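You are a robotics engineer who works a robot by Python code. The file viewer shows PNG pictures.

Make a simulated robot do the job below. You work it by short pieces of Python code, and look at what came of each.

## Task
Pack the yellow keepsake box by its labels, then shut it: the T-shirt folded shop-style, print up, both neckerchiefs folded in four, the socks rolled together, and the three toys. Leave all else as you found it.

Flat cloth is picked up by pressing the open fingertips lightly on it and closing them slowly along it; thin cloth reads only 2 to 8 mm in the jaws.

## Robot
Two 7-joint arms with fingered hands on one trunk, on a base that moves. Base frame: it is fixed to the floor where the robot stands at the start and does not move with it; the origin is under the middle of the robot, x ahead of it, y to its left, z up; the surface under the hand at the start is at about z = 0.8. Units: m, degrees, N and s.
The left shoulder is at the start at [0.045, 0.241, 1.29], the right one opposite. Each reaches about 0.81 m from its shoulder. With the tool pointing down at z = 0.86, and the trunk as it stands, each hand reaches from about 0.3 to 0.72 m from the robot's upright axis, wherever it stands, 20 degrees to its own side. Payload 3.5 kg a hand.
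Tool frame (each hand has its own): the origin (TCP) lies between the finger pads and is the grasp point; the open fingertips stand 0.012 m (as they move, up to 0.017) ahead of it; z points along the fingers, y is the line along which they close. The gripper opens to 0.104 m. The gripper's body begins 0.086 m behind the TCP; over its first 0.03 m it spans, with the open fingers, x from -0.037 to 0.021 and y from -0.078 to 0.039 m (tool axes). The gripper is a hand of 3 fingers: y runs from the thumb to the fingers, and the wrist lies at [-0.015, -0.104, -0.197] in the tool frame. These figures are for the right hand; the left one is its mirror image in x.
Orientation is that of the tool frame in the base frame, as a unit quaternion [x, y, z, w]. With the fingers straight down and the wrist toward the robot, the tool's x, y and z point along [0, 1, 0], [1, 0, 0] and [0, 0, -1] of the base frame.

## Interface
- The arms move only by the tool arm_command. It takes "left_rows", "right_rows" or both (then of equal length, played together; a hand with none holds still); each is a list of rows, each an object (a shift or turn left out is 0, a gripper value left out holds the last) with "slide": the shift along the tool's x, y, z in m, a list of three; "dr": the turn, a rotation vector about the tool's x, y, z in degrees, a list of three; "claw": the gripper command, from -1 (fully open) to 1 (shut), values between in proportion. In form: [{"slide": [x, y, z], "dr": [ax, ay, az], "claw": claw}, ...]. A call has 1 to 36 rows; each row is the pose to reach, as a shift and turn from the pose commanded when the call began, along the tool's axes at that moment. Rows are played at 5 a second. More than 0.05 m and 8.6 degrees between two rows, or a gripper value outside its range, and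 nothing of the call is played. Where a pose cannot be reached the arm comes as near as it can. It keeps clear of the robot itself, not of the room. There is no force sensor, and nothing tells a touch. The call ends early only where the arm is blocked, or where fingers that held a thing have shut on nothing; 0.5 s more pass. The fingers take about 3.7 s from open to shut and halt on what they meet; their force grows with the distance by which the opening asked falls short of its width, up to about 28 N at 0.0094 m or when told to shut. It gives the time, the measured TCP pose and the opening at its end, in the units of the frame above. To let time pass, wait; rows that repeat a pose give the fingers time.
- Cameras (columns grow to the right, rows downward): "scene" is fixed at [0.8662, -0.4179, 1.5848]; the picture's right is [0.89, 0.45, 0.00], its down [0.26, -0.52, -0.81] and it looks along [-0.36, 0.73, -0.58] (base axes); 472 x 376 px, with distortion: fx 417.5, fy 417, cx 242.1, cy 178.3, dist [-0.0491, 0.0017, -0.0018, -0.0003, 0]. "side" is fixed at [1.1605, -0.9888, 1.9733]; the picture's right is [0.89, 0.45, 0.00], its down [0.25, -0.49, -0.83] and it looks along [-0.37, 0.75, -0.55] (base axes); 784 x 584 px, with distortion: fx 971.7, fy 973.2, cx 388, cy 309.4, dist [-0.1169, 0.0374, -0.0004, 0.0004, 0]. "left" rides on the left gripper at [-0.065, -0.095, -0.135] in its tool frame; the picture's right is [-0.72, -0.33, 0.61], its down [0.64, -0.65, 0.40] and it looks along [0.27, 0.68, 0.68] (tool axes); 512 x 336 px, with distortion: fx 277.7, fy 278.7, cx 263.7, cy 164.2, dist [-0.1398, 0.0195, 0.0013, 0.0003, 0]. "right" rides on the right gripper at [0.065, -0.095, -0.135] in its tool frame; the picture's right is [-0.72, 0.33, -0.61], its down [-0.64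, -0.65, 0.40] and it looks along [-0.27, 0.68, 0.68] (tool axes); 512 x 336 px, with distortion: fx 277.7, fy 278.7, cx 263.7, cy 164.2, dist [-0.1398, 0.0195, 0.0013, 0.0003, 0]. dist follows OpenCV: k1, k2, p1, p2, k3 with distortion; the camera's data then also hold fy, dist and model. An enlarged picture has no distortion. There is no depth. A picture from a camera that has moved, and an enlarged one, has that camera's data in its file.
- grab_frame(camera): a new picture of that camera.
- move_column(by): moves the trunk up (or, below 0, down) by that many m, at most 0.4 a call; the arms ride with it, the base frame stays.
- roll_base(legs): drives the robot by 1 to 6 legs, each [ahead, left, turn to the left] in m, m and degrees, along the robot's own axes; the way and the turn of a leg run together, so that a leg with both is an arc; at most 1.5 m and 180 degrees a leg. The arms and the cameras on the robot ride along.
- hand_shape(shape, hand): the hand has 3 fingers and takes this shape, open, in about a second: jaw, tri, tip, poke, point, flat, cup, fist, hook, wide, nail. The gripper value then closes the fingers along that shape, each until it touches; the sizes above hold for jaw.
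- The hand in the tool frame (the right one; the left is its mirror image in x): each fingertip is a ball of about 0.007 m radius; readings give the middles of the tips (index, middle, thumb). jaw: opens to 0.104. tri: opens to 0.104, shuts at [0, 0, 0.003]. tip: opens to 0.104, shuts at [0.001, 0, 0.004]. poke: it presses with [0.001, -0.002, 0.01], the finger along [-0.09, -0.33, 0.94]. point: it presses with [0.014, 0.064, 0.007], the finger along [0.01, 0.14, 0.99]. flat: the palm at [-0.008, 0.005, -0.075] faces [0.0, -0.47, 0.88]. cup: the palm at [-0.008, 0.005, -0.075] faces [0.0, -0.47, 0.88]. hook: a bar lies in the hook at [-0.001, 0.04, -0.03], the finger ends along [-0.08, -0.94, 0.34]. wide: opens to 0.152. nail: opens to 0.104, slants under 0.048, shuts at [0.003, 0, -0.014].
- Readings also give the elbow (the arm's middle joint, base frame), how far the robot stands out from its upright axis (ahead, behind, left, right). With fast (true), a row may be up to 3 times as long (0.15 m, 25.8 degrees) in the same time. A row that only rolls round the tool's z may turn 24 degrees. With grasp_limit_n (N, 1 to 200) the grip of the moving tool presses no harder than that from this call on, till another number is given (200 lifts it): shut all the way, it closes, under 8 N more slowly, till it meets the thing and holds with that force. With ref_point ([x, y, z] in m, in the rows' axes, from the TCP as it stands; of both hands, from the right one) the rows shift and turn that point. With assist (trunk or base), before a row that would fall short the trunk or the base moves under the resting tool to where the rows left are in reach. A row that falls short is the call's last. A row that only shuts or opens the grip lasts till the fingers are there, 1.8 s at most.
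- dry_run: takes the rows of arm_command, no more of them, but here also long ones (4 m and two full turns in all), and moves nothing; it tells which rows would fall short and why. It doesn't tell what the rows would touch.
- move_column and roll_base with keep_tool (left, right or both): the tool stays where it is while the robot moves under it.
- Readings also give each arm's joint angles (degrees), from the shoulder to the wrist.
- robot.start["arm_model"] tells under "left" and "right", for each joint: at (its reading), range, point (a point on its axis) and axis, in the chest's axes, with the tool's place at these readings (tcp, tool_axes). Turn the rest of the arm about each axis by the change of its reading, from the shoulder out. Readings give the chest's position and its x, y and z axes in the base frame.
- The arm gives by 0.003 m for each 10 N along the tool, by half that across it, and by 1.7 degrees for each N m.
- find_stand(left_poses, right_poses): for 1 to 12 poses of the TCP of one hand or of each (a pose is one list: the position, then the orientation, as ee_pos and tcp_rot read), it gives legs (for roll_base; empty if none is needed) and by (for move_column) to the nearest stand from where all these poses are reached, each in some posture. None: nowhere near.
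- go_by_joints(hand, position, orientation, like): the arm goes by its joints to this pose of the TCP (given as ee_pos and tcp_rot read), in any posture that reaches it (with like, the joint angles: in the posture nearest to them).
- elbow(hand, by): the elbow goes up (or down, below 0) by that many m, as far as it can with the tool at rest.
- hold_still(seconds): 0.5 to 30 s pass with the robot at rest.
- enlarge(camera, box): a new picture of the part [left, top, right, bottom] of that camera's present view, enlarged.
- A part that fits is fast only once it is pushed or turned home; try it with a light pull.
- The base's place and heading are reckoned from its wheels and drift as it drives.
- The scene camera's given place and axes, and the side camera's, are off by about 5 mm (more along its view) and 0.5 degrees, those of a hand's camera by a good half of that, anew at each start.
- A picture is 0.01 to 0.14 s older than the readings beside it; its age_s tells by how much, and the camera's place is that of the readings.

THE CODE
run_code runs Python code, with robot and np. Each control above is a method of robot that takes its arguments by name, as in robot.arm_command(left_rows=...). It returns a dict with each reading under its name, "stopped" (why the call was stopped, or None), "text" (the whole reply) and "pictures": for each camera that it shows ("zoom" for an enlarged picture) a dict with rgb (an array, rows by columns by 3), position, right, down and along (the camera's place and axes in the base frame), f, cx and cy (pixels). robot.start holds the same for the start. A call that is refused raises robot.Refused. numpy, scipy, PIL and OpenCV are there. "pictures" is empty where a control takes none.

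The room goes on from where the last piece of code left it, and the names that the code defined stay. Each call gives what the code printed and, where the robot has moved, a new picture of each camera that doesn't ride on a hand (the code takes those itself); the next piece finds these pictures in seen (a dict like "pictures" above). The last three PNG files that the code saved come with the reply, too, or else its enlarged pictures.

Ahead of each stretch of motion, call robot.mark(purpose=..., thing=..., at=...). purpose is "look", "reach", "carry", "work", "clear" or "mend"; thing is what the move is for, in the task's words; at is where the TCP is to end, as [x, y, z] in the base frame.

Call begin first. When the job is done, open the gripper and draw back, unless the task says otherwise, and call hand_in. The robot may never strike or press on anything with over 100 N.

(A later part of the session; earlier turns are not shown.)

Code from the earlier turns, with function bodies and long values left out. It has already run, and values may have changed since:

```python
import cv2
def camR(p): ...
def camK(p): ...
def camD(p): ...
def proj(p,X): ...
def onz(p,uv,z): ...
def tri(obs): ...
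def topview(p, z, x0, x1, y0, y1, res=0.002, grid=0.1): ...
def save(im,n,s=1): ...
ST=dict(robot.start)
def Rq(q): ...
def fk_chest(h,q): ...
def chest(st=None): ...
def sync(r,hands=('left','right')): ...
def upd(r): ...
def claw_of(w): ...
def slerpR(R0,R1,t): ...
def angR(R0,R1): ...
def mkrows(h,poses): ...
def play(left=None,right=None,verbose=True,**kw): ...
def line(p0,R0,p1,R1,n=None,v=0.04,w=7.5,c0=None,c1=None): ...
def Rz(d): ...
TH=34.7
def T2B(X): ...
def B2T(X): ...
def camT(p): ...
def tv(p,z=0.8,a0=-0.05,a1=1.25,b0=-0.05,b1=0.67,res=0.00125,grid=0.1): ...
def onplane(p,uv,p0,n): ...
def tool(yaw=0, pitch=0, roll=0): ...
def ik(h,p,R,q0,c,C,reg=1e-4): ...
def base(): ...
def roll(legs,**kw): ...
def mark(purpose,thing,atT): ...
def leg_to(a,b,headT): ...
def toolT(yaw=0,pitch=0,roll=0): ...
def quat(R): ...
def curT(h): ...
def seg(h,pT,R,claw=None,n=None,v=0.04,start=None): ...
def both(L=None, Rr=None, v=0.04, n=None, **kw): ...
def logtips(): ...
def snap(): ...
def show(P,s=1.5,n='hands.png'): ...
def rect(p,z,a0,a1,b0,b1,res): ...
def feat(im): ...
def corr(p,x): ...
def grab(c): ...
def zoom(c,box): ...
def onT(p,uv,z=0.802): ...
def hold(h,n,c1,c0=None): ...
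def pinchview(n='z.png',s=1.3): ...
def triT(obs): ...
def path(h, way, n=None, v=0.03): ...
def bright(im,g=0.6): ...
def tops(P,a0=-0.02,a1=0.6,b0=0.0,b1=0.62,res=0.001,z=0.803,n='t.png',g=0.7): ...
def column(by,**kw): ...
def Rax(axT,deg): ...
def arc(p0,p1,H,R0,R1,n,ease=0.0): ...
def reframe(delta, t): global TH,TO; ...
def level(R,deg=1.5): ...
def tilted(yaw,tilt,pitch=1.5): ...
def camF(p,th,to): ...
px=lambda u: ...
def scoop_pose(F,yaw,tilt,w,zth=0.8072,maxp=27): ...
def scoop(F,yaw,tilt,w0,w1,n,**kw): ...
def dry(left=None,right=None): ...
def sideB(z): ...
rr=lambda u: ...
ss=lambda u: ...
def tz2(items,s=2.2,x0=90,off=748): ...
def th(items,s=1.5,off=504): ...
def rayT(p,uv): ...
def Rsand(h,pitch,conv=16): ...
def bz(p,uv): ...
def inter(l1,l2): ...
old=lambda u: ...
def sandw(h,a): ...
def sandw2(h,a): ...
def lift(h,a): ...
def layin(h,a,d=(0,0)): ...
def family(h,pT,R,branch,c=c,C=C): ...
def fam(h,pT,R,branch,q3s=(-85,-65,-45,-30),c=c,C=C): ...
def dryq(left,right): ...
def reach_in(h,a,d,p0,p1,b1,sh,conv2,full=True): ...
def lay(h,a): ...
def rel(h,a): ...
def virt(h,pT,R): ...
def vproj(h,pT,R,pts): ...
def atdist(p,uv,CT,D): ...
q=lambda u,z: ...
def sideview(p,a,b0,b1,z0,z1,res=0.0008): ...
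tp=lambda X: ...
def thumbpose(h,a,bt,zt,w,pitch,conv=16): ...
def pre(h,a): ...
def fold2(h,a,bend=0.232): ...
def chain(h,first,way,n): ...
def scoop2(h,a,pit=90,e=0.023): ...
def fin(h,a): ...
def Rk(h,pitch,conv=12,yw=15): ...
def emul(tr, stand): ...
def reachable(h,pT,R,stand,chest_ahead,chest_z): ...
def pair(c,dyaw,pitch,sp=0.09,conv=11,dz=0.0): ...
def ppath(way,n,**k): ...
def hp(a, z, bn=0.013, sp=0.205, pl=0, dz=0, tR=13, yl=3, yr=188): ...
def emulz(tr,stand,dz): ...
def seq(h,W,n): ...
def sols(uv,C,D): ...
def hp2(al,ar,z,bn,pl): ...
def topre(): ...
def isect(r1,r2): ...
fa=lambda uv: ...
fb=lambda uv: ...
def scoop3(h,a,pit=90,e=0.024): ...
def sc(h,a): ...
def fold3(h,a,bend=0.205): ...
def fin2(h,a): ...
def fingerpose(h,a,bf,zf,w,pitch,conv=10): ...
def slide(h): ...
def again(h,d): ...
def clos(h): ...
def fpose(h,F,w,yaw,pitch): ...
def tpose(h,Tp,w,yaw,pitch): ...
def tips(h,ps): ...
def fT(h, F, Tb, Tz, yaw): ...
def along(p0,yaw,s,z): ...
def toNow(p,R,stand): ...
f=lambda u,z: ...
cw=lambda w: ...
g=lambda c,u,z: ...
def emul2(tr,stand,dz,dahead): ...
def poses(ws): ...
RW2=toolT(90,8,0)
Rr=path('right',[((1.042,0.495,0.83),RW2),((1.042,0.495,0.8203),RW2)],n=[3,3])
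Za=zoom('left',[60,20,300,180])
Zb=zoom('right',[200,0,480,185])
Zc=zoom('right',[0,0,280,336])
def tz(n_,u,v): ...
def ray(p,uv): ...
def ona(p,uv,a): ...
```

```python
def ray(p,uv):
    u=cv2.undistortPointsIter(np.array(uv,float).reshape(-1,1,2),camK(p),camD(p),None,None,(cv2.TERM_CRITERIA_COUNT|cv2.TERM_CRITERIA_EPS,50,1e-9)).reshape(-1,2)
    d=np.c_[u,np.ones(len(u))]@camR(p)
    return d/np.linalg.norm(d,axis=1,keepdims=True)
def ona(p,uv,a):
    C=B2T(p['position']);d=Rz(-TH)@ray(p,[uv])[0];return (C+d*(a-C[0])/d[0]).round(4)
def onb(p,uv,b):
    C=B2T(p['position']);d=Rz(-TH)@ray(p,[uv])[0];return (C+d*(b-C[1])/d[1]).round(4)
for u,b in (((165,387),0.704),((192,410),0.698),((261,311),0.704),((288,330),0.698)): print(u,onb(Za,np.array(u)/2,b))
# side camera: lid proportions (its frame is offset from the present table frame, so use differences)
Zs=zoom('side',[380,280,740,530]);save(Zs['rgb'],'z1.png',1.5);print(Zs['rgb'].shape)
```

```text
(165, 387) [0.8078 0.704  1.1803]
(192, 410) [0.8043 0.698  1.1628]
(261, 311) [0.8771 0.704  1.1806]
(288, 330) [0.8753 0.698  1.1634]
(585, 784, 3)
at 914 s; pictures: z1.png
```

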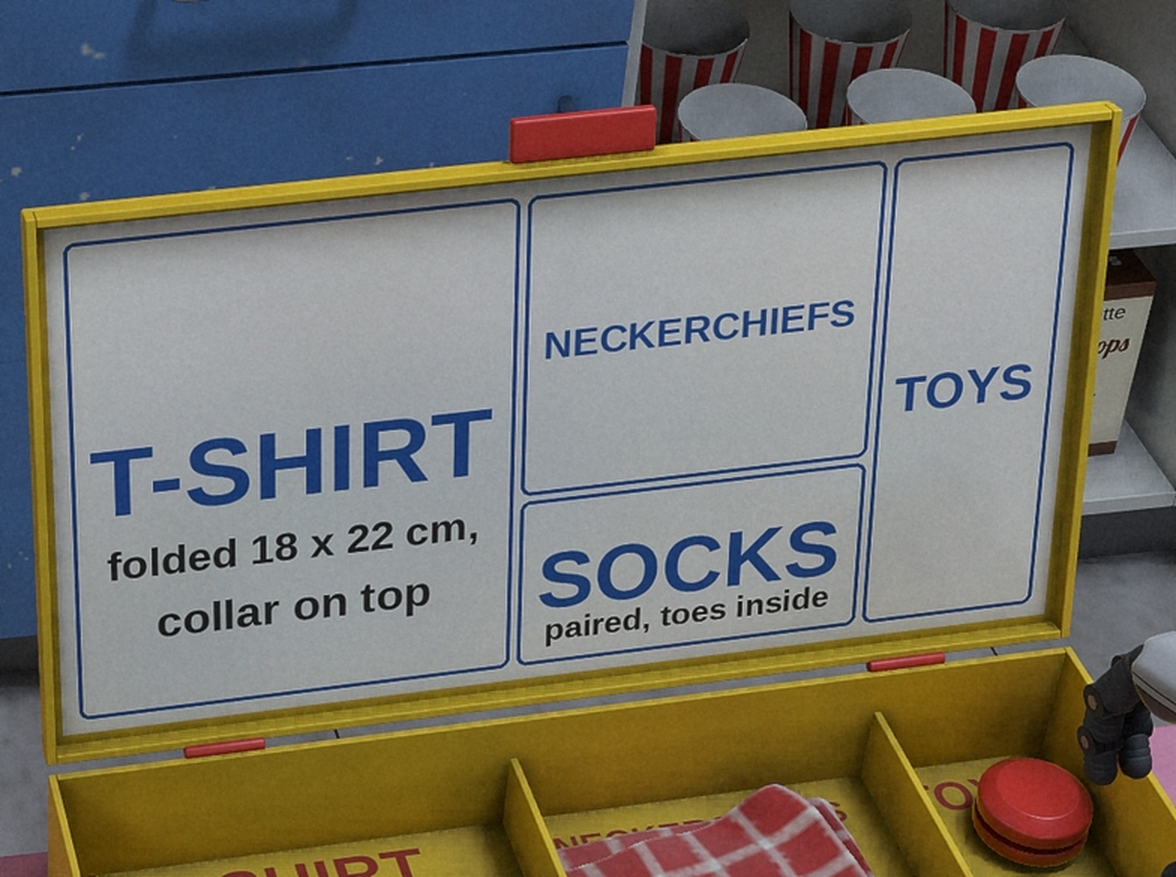

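```python
LID=dict(a=0.841,b=0.626,z=0.872,yaw=90.0)
def lidpt(thd,r_,n_):
    t=np.radians(thd);db=-r_*np.cos(t)+n_*np.sin(t);y=np.radians(LID['yaw'])
    return np.array([LID['a']+db*np.cos(y),LID['b']+db*np.sin(y),LID['z']+r_*np.sin(t)+n_*np.cos(t)])
def lf(thd,r_,n_,w,p): return fpose('right',lidpt(thd,r_,n_),w,LID['yaw'],p)
def lt(thd,r_,n_,w,p): return tpose('right',lidpt(thd,r_,n_),w,LID['yaw'],p)
def arc():
    A=[lf(103,0.342,0.022,0.055,34),lf(103,0.302,0.031,0.055,32)]
    B=[lf(103,0.302,0.021,0.045,30),lf(96,0.303,0.021,0.030,24),lf(88,0.304,0.021,0.022,18)]
    C=[lt(t,np.interp(t,[0,30,60,82],[0.310,0.307,0.302,0.296]),-0.008,np.interp(t,[0,30,60],[0.028,0.023,0.022]),np.interp(t,[0,30,60,82],[50,42,30,20])) for t in np.arange(80,-1,-5)]
    return A,B,C
A,B,C=arc()
b0=B2T(base()[0])
for hd,dz,da in((117,0.16,-0.047),(114,0.16,-0.047)):
    S_=(b0[0],b0[1],hd)
    print([round(float(reachable('right',w[0],w[1],S_,0.077+da,1.11+dz)),3) for w in A+B+C])
    print(hd,dry(None,emul2(poses(A+B+C),S_,dz,da)))
```

```text
[0.571, 0.574, 0.572, 0.556, 0.535, 0.493, 0.46, 0.429, 0.398, 0.37, 0.345, 0.323, 0.305, 0.293, 0.286, 0.286, 0.292, 0.303, 0.32, 0.34, 0.364, 0.39]
117 True
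[0.582, 0.585, 0.583, 0.567, 0.546, 0.504, 0.471, 0.44, 0.41, 0.381, 0.356, 0.334, 0.316, 0.303, 0.296, 0.296, 0.301, 0.312, 0.328, 0.347, 0.37, 0.396]
114 True
at 914 s; pictures: scene, side
```

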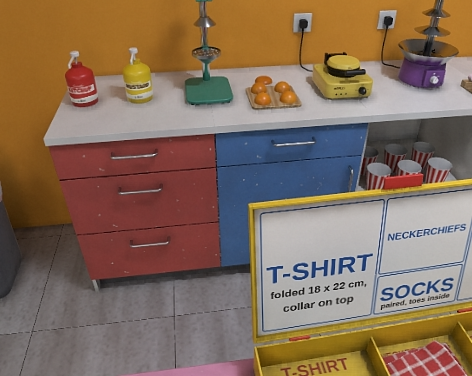

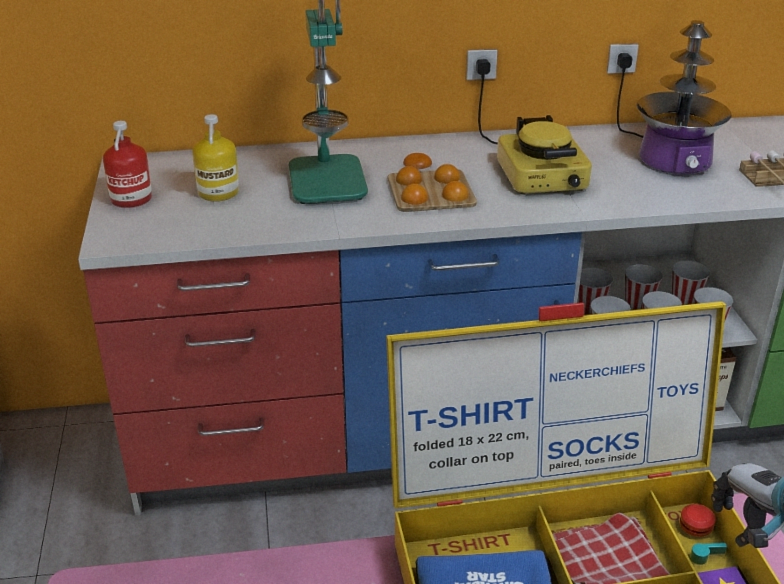

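```python
mark('reach','lid of the keepsake box',(0.81,0.485,1.13))
r=column(0.16);print(r.get('cut short'))
if not r['stopped']:
    r=roll([[0,0,117-(base()[1]-TH)]]);print(r.get('cut short'))
print(curT('left'),curT('right'),ST['right_joint angles'])
P=snap();show(P)
```

```text
stopped None chest [ 0.7199 -0.1952  1.2703] [-0.7009  0.7086 -0.0819] [-0.364, 0.39] [0.65, 0.24, 0.48, 0.54]
None
stopped None base T [ 0.7238 -0.2252] head T 118.0
None
[0.4907 0.1967 1.1095] [0.7972 0.485  1.1297] [53.2, 49.0, -19.7, 95.3, 43.8, -79.5, 19.9]
at 918 s; pictures: scene, side, hands.png
```

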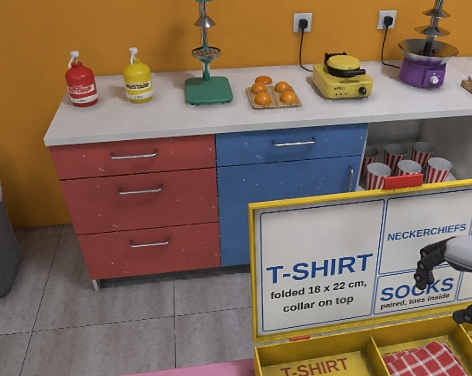

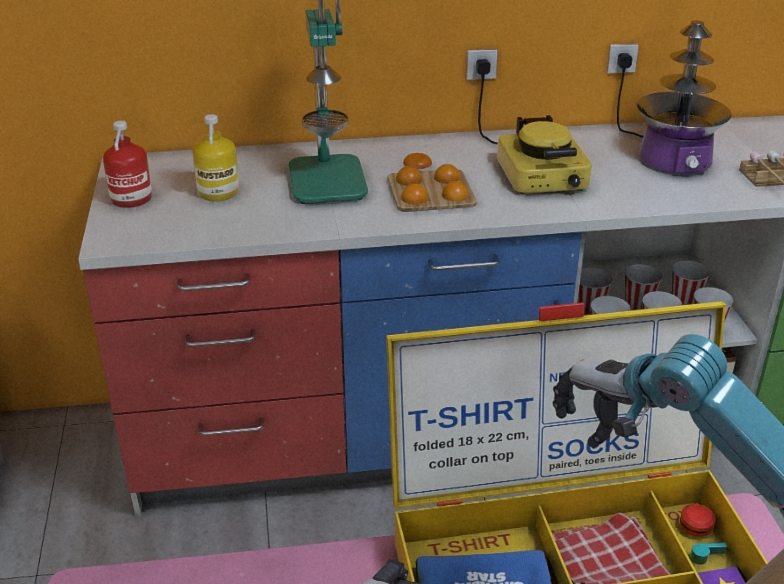

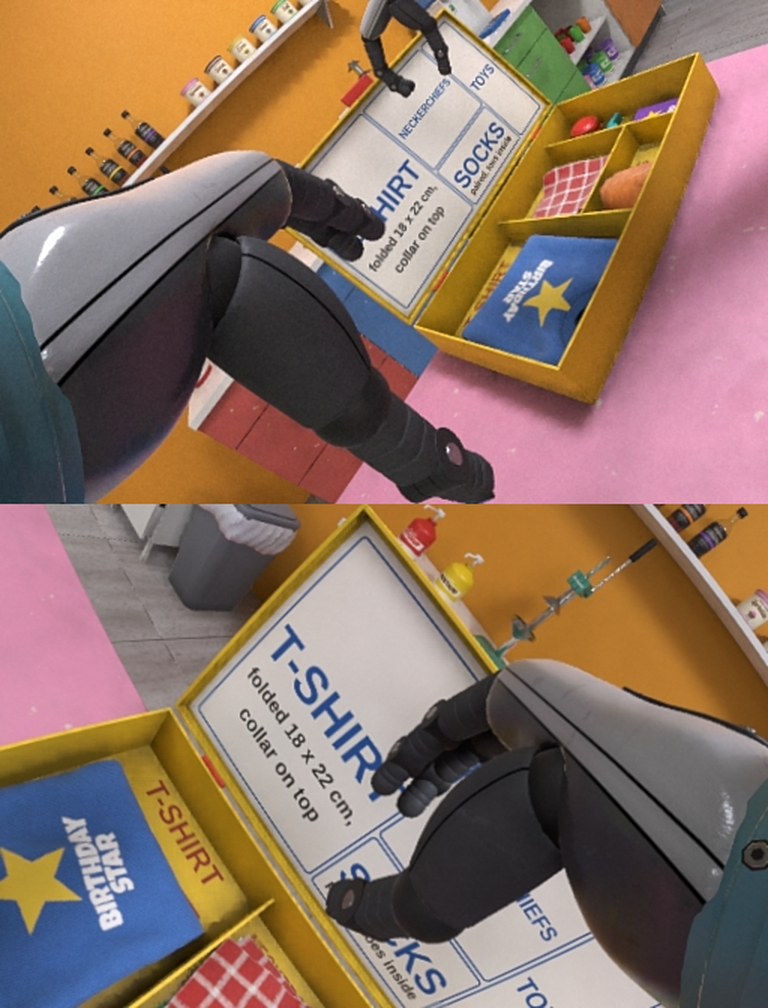

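```python
Za=zoom('left',[170,0,500,280]);Zb=zoom('right',[0,0,340,336]);Zd=zoom('left',[200,0,320,100])
save(Za['rgb'],'z1.png',2.5);save(Zb['rgb'],'z2.png',2.5);save(Zd['rgb'],'z3.png',2)
```

```text
at 918 s; pictures: z1.png, z2.png, z3.png
```

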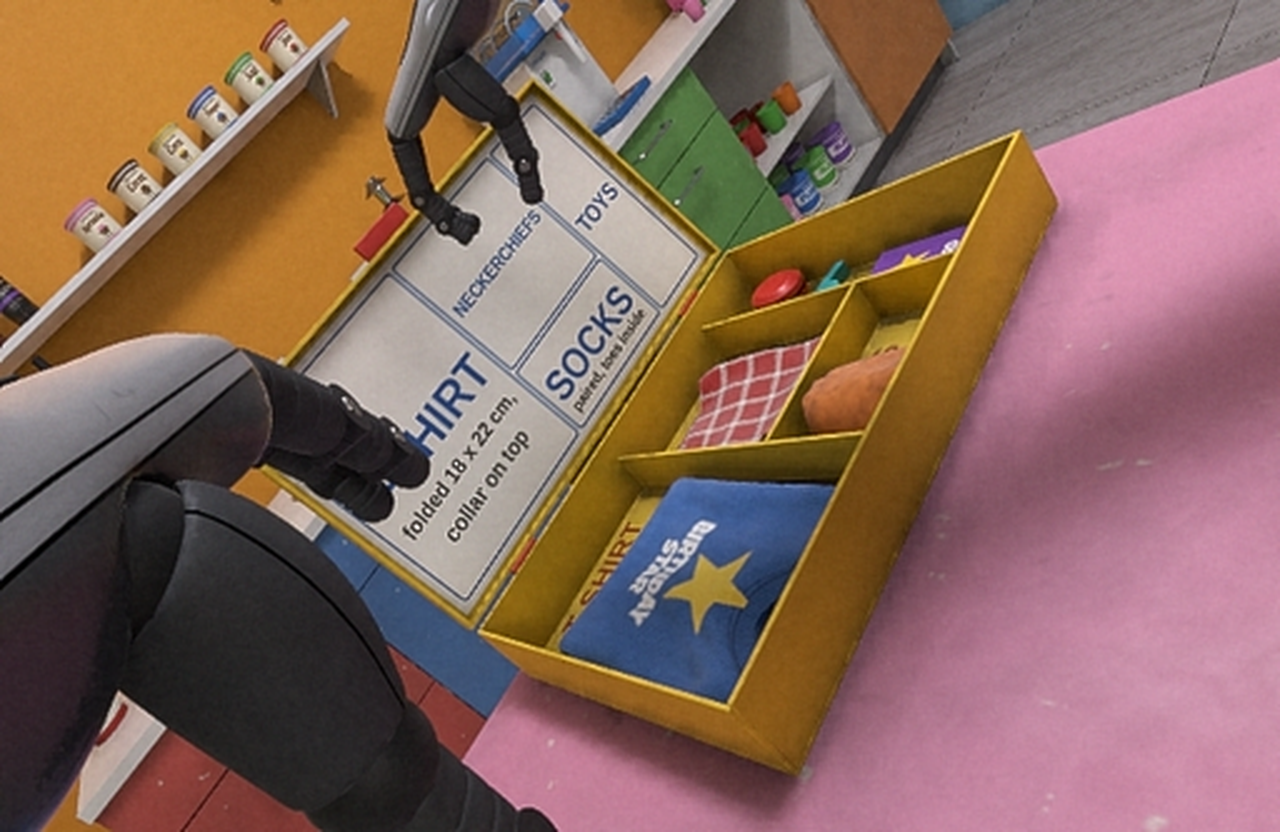

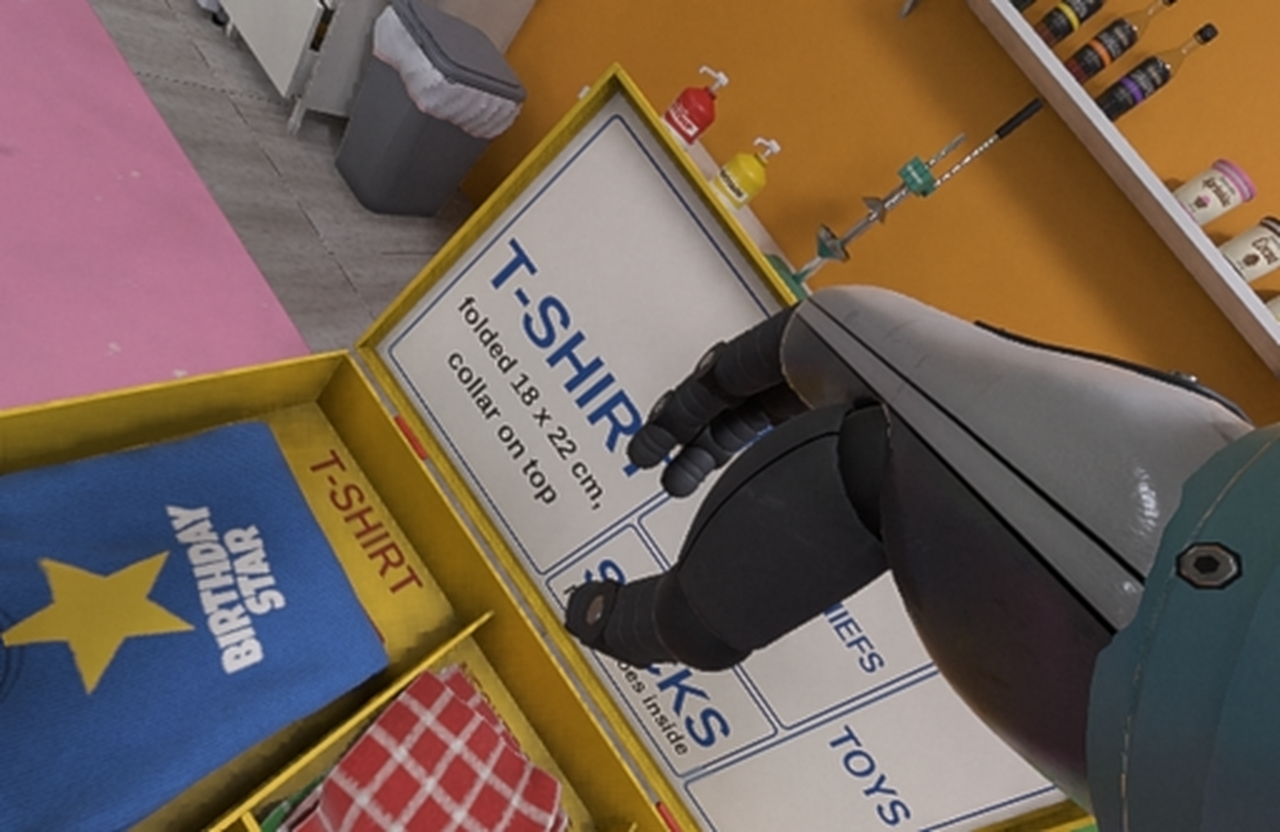

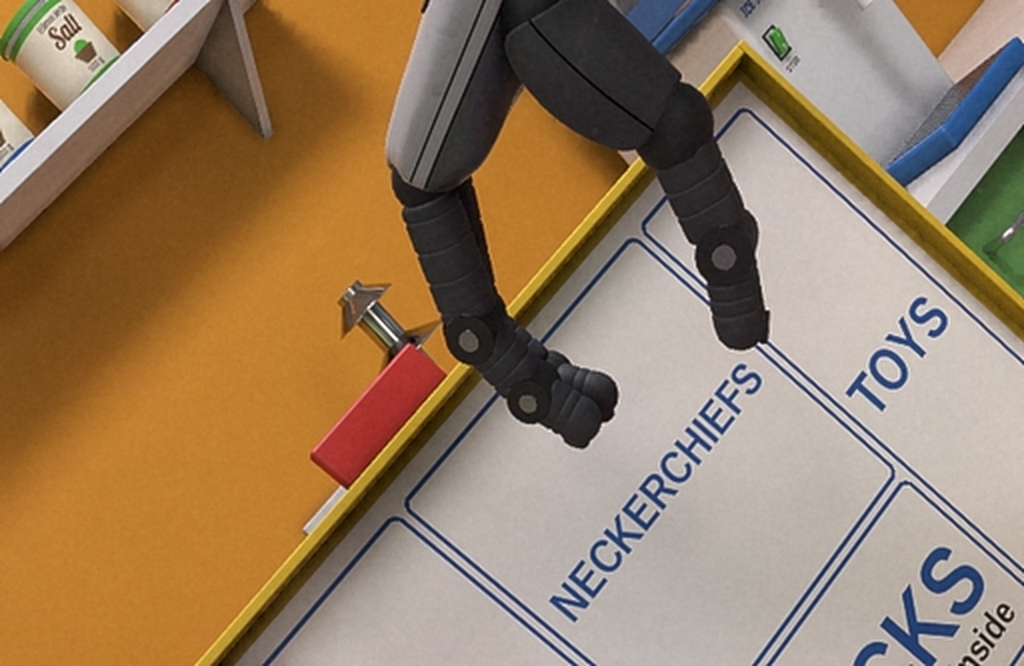

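```python
def tz(n_,u,v):
    X,e=triT([(Za,np.array(u)/2.5),(Zb,np.array(v)/2.5)]);print(n_,X.round(4),e);return X
tz('back left rim',(479,632),(349,349));tz('hinge L left end',(514,572),(399,417));tz('hinge L right end',(533,537),(424,457));tz('divider end',(620,458),(492,613));tz('hinge R left end',(683,316),(662,803))
fa=lambda u,z:np.ravel(onT(Za,np.array(u)/2.5,z)).round(4)
print('front left rim',fa((731,711),0.872),'foot',fa((798,775),0.8),'front right rim',fa((1020,130),0.872),'foot',fa((1057,204),0.8),'back right',fa((724,251),0.872))
for a_ in(0.578,0.582): print('lid top left',ona(Zb,np.array((617,62))/2.5,a_))
print('lid top right',ona(Zd,np.array((742,41))/2,1.108))
for u,a_ in (((314,458),0.809),((347,487),0.809),((413,345),0.879),((446,376),0.879)): print(u,ona(Zd,np.array(u)/2,a_))
print('right hand seen by left cam (index tip, thumb):',np.array(proj(Zd,np.array([ST['right_ee_pos']+Rq(ST['right_tcp_rot'])@np.array(t) for t in ST['right_fingertips']])))*2)
```

```text
back left rim [0.5678 0.6156 0.8704] [0.001 0.001]
hinge L left end [0.6359 0.6197 0.872 ] [0.0002 0.0002]
hinge L right end [0.6751 0.6161 0.8772] [0.0009 0.0009]
divider end [0.8043 0.6145 0.8449] [0.001 0.001]
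hinge R left end [0.9959 0.6312 0.8682] [0. 0.]
front left rim [0.5742 0.3242 0.872 ] foot [0.5738 0.3241 0.8   ] front right rim [1.1042 0.3383 0.872 ] foot [1.0988 0.3363 0.8   ] back right [1.0991 0.6295 0.872 ]
lid top left [0.578  0.6603 1.1646]
lid top left [0.582  0.6544 1.1661]
lid top right [1.108  0.7052 1.1569]
(314, 458) [0.809  0.7233 1.1751]
(347, 487) [0.809  0.7204 1.1575]
(413, 345) [0.879  0.72   1.1757]
(446, 376) [0.879  0.7175 1.1571]
right hand seen by left cam (index tip, thumb): [[579.2951 408.7911]
 [598.1578 383.4924]
 [744.453  310.0296]]
at 918 s; pictures: none, as the robot has not moved
```

```python
LID.update(a=0.8345,b=0.625,z=0.872,yaw=91.4);T0=102.4
A=[lf(T0,0.345,-0.04,0.055,30),lf(T0,0.343,0.024,0.055,33)]
mark('reach','tab of the lid',A[1][0])
Rr=path('right',A,n=[8,4])
_,B,C=arc()
print(dry(None,Rr+poses([lf(T0,0.302,0.031,0.055,32)]+B+C)))
if dry(None,Rr):
    r=play(None,Rr);P=snap();show(P);Zb=zoom('right',[150,120,370,320]);save(Zb['rgb'],'z2.png',2)
```

```text
True
right err mm [-0.5  0.   0.2] ang 0.4 w 0.0536 q [80.9, 30.2, -26.3, 36.1, 12.4, -41.4, 22.2]
at 921 s; pictures: scene, side, hands.png, z2.png
```

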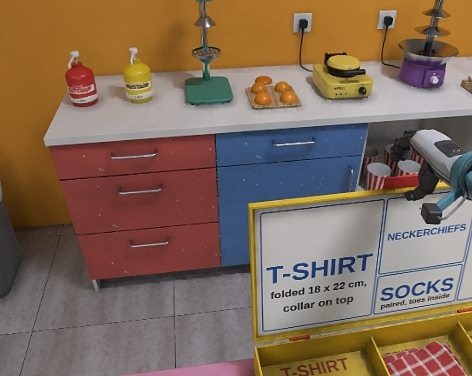

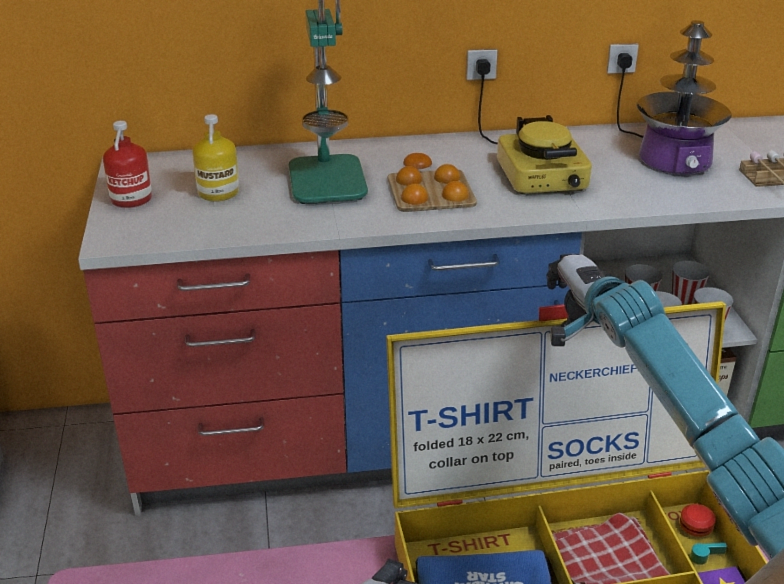

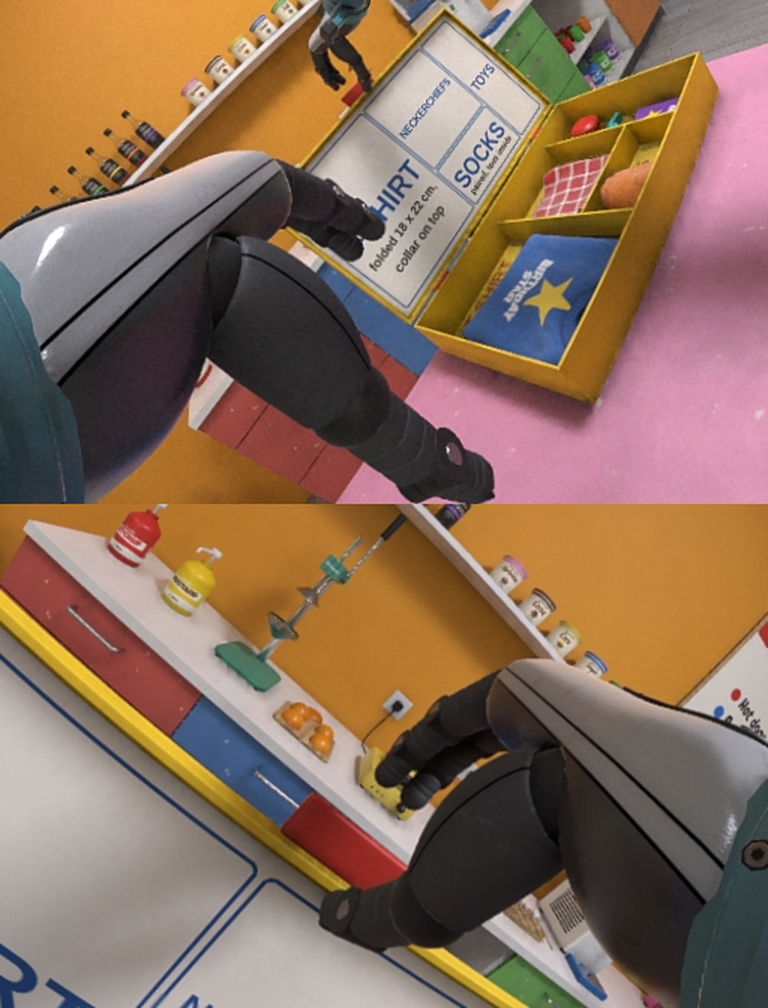

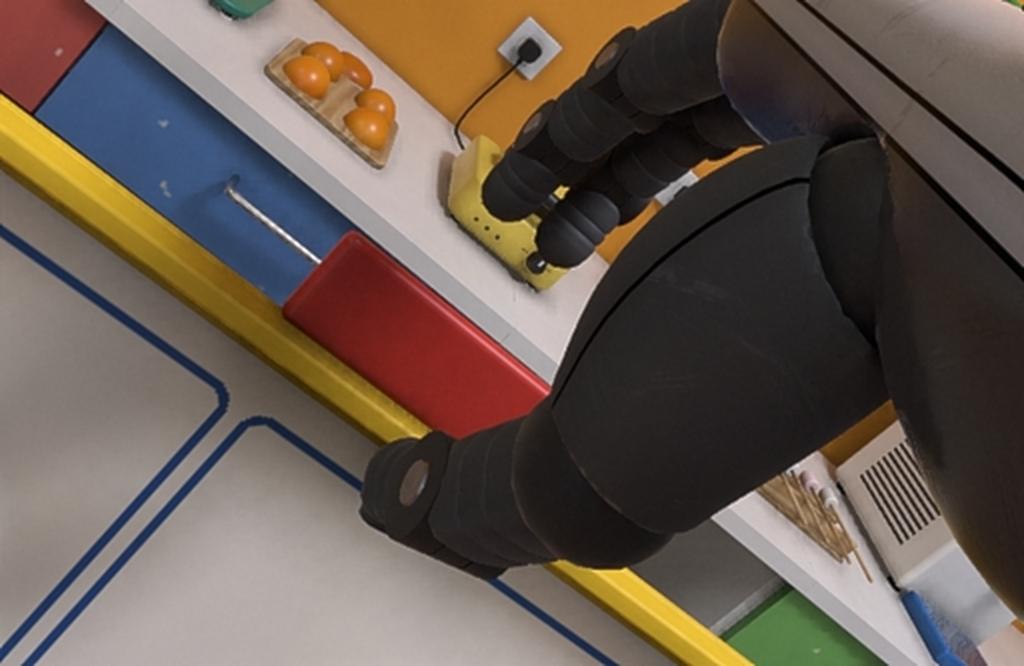

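```python
def toLid(X,thd):
    y=np.radians(LID['yaw']);d=np.array(X)-[LID['a'],LID['b'],LID['z']];db=d[0]*np.cos(y)+d[1]*np.sin(y);da=d[0]*np.sin(y)-d[1]*np.cos(y);t=np.radians(thd)
    return np.array([da,-db*np.cos(t)+d[2]*np.sin(t),db*np.sin(t)+d[2]*np.cos(t)]).round(4)
def onLid(p,uv,thd,n_):
    C=B2T(p['position']);d=Rz(-TH)@ray(p,[uv])[0];c=toLid(C,thd);e=toLid(C+d,thd)-c
    return (c+e*(n_-c[2])/e[2]).round(4)
for n_ in (0.003,0.006,0.009):
    print(n_,'tab top left',onLid(Zb,(355/2,233/2),T0,n_),'tab bottom left',onLid(Zb,(286/2,315/2),T0,n_),'tab top edge',onLid(Zb,(548/2,390/2),T0,n_))
print('lip outer edge',onLid(Zb,(0,128/2),T0,0),onLid(Zb,(380/2,420/2),T0,0),'lip inner',onLid(Zb,(0,160/2),T0,0))
Ze=zoom('left',[200,20,280,90]);save(Ze['rgb'],'z3.png',2)
for u,v in (((314,458),(355,233)),((347,487),(286,315))):
    X,e=triT([(Zd,np.array(u)/2-[0,6]),(Zb,np.array(v)/2)]);print(toLid(X,T0),e)
```

```text
0.003 tab top left [-0.0344  0.3148  0.003 ] tab bottom left [-0.0337  0.2936  0.003 ] tab top edge [0.0199 0.3146 0.003 ]
0.006 tab top left [-0.0338  0.3143  0.006 ] tab bottom left [-0.0331  0.2927  0.006 ] tab top edge [0.0214 0.314  0.006 ]
0.009 tab top left [-0.0332  0.3137  0.009 ] tab bottom left [-0.0325  0.2917  0.009 ] tab top edge [0.023  0.3134 0.009 ]
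lip outer edge [-0.0948  0.2907  0.    ] [-0.0053  0.289   0.    ] lip inner [-0.0913  0.2861  0.    ]
[-0.0344  0.3149  0.0028] [0. 0.]
[-0.0359  0.2961 -0.0016] [0.0016 0.0016]
at 921 s; pictures: z3.png
```

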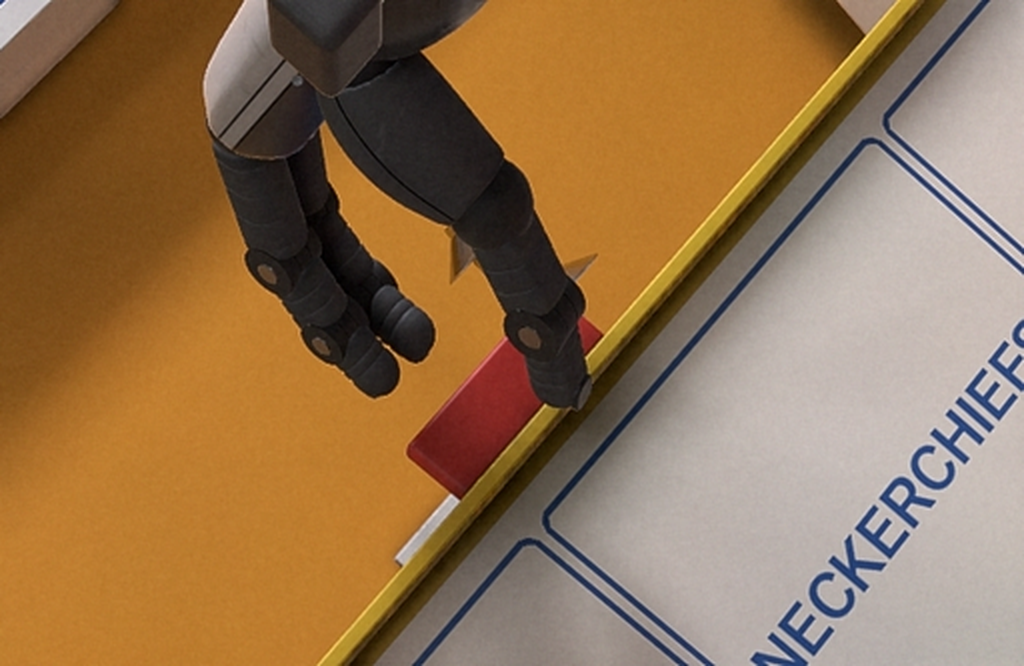

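```python
T0=101.8
def cpose(t): return lt(t,np.interp(t,[0,30,60,84],[0.3075,0.305,0.300,0.294]),-0.008,np.interp(t,[0,30,60],[0.028,0.023,0.022]),np.interp(t,[0,30,60,84],[50,42,30,19]))
B=[lf(T0,0.300,0.031,0.055,32),lf(T0,0.300,0.021,0.045,30),lf(95,0.301,0.021,0.030,24),lf(88,0.302,0.021,0.022,18)]
C=[cpose(t) for t in np.arange(84,39,-4)]
mark('reach','tab of the lid',B[0][0])
R1=path('right',B[:1],n=[4]);R2=chain('right',R1,B[1:]+C,n=[2,4,3]+[1]*len(C))
if dry(None,R1+R2):
    r=play(None,R1)
    if not r['stopped']:
        mark('work','lid of the keepsake box',cpose(0)[0])
        r=play(None,R2)
    P=snap();show(P);Zb=zoom('right',[150,120,370,320]);save(Zb['rgb'],'z2.png',2)
```

```text
right err mm [-0.7 -0.7  0.3] ang 0.3 w 0.0536 q [74.6, 31.1, -25.5, 40.3, 11.2, -40.6, 25.4]
right err mm [ 0.2 -0.5  0.1] ang 0.1 w 0.0218 q [10.0, 52.9, -12.2, 131.8, -10.0, -75.7, 64.2]
at 927 s; pictures: scene, side, hands.png, z2.png
```

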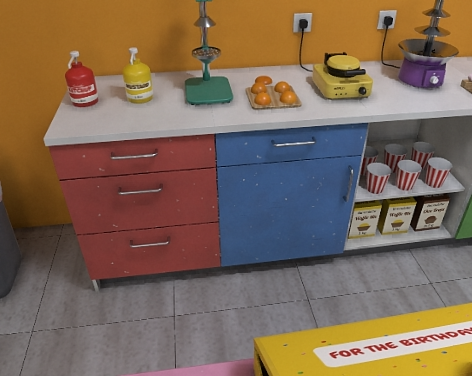

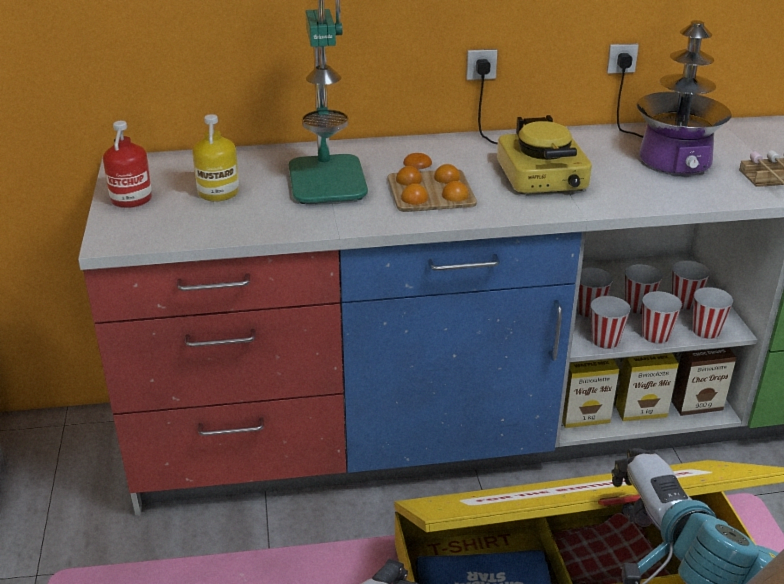

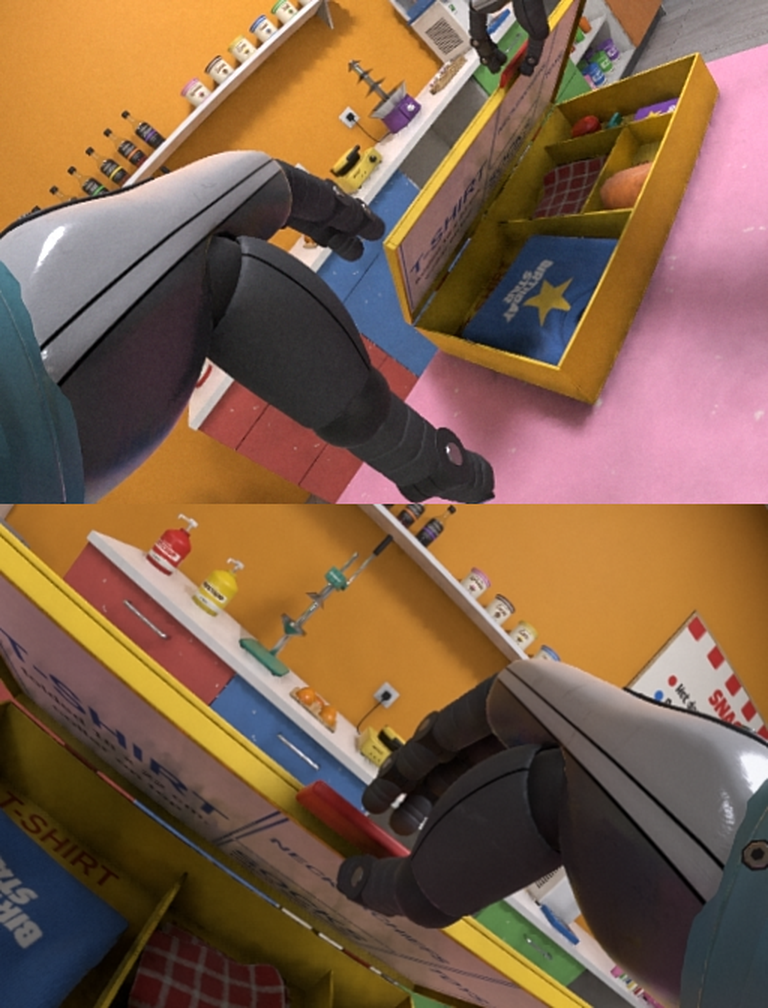

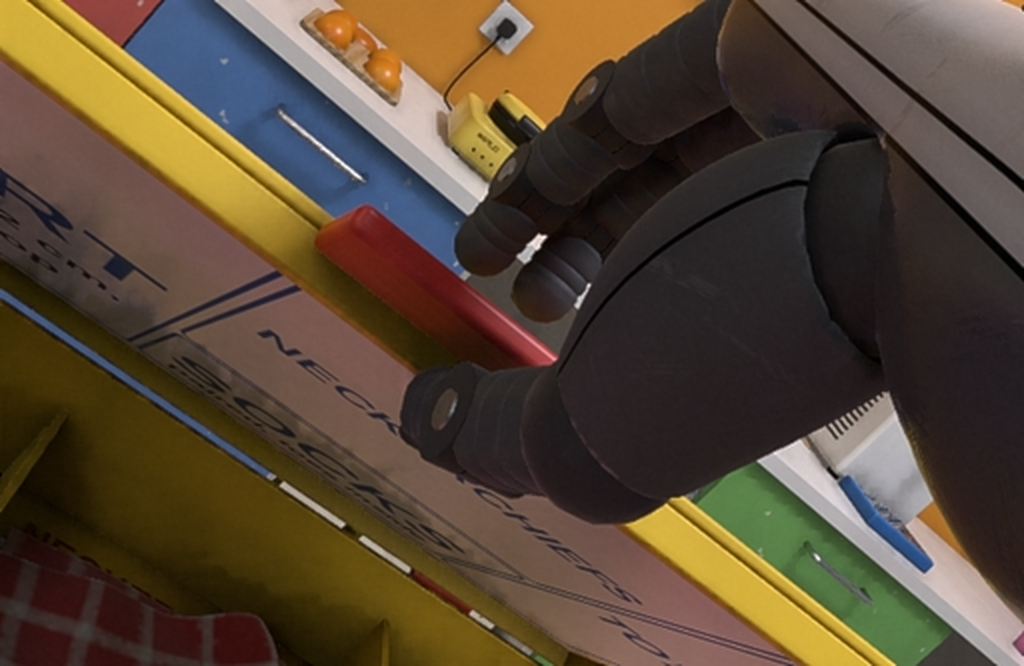

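```python
def onDa(p,uv,thd,da):
    C=B2T(p['position']);d=Rz(-TH)@ray(p,[uv])[0];c=toLid(C,thd);e=toLid(C+d,thd)-c
    return (c+e*(da-c[0])/e[0]).round(4)
for nm,u in (('tab tip upper',(366,205)),('tab tip lower',(355,222)),('tab root lower',(317,248)),('tab root upper',(322,228))): print(nm,onDa(Zb,np.array(u)/2,40,-0.035))
for t in ST['right_fingertips']: print(toLid(B2T(ST['right_ee_pos']+Rq(ST['right_tcp_rot'])@np.array(t)),40))
C2=[cpose(t) for t in (36,32,28,24,20,16,12.5,9.5,7)]
R3=path('right',C2,n=[1]*len(C2))
print(dry(None,R3+poses([cpose(0),cpose(-2)])))
```

```text
tab tip upper [-0.035   0.304   0.0113]
tab tip lower [-0.035   0.305   0.0068]
tab root lower [-0.035   0.2891  0.004 ]
tab root upper [-0.035   0.2799  0.0114]
[-0.0063  0.2955  0.0276]
[0.0103 0.2958 0.029 ]
[-0.001   0.3028 -0.0082]
True
at 927 s; pictures: scene, side
```

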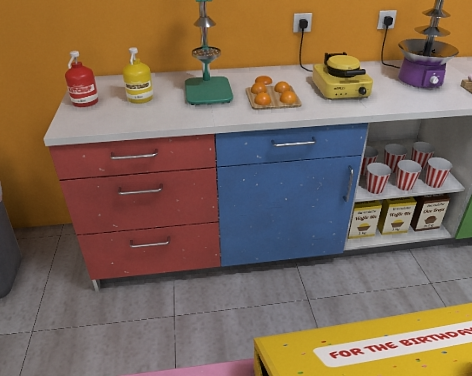

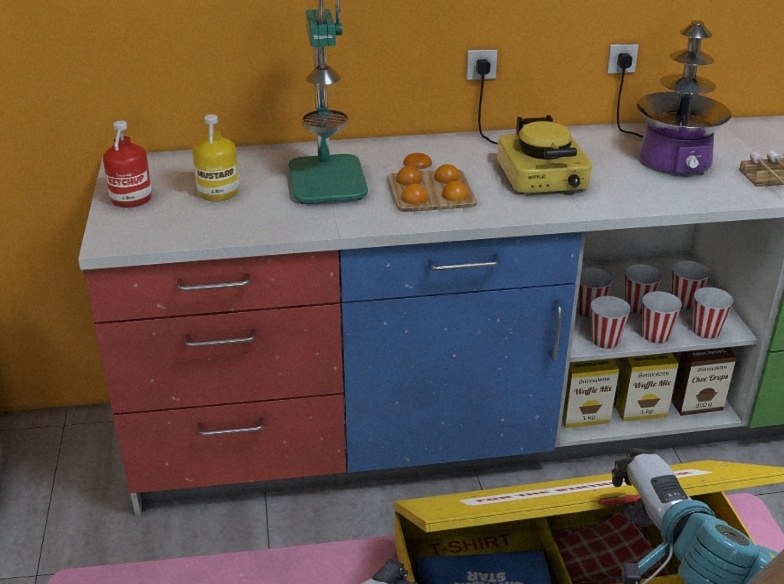

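```python
Ze=zoom('left',[300,0,390,75]);save(Ze['rgb'],'z3.png',2)
tipsB=np.array([ST['right_ee_pos']+Rq(ST['right_tcp_rot'])@np.array(t) for t in ST['right_fingertips']]);print(proj(Ze,tipsB)*2)
```

```text
[[379.8787 404.8331]
 [409.1753 355.8968]
 [542.4974 416.03  ]]
at 927 s; pictures: z3.png
```

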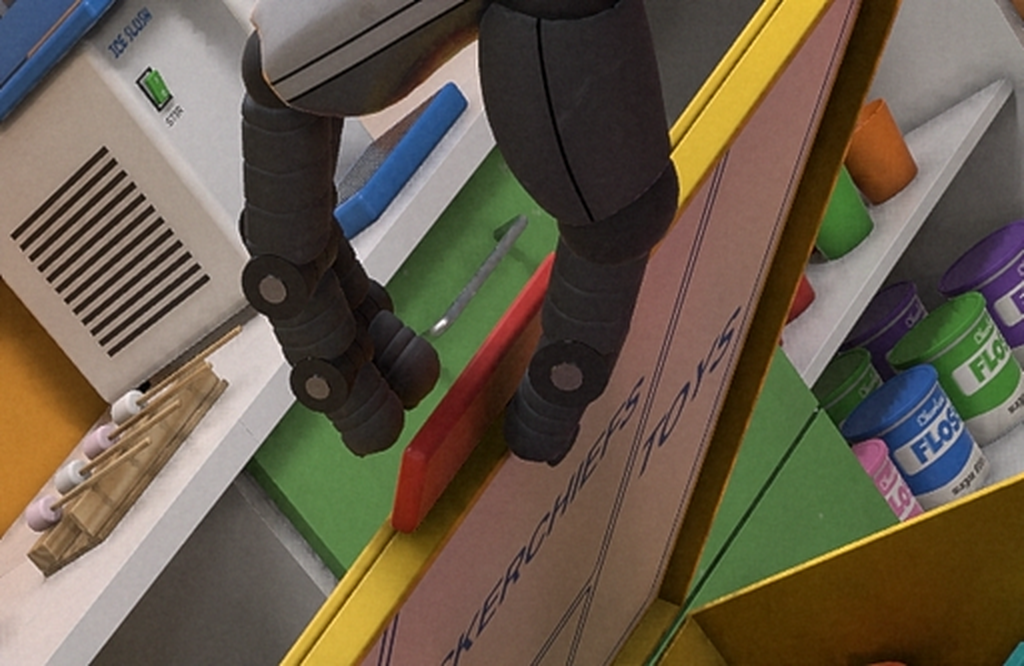

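```python
for nm,u,v in (('tab tip lower',(424,456),(355,222)),('tab tip upper',(405,452),(366,205)),('tab root lower',(411,533),(317,248))):
    X,e=triT([(Ze,(np.array(u)-[-5,16])/2),(Zb,np.array(v)/2)]);print(nm,toLid(X,40),e)
```

```text
tab tip lower [-0.038   0.3206  0.0019] [0.0012 0.0012]
tab tip upper [-0.0379  0.3197  0.0061] [0.0014 0.0014]
tab root lower [-0.0367  0.2988  0.002 ] [0.0013 0.0013]
at 927 s; pictures: none, as the robot has not moved
```

```python
mark('work','lid of the keepsake box',cpose(0)[0])
if dry(None,R3):
    r=play(None,R3)
    P=snap();show(P);Zb=zoom('right',[150,120,370,336]);save(Zb['rgb'],'z2.png',2);Ze=zoom('left',[370,60,480,160]);save(Ze['rgb'],'z3.png',2)
    print(B2T(ST['right_elbow']))
```

```text
right err mm [-0.3 -0.6 -0.1] ang 0.1 w 0.0255 q [-12.6, 39.8, -23.3, 117.1, -61.8, -60.6, 95.4]
[ 1.0975 -0.0227  1.033 ]
at 929 s; pictures: scene, side, hands.png, z2.png, z3.png
```

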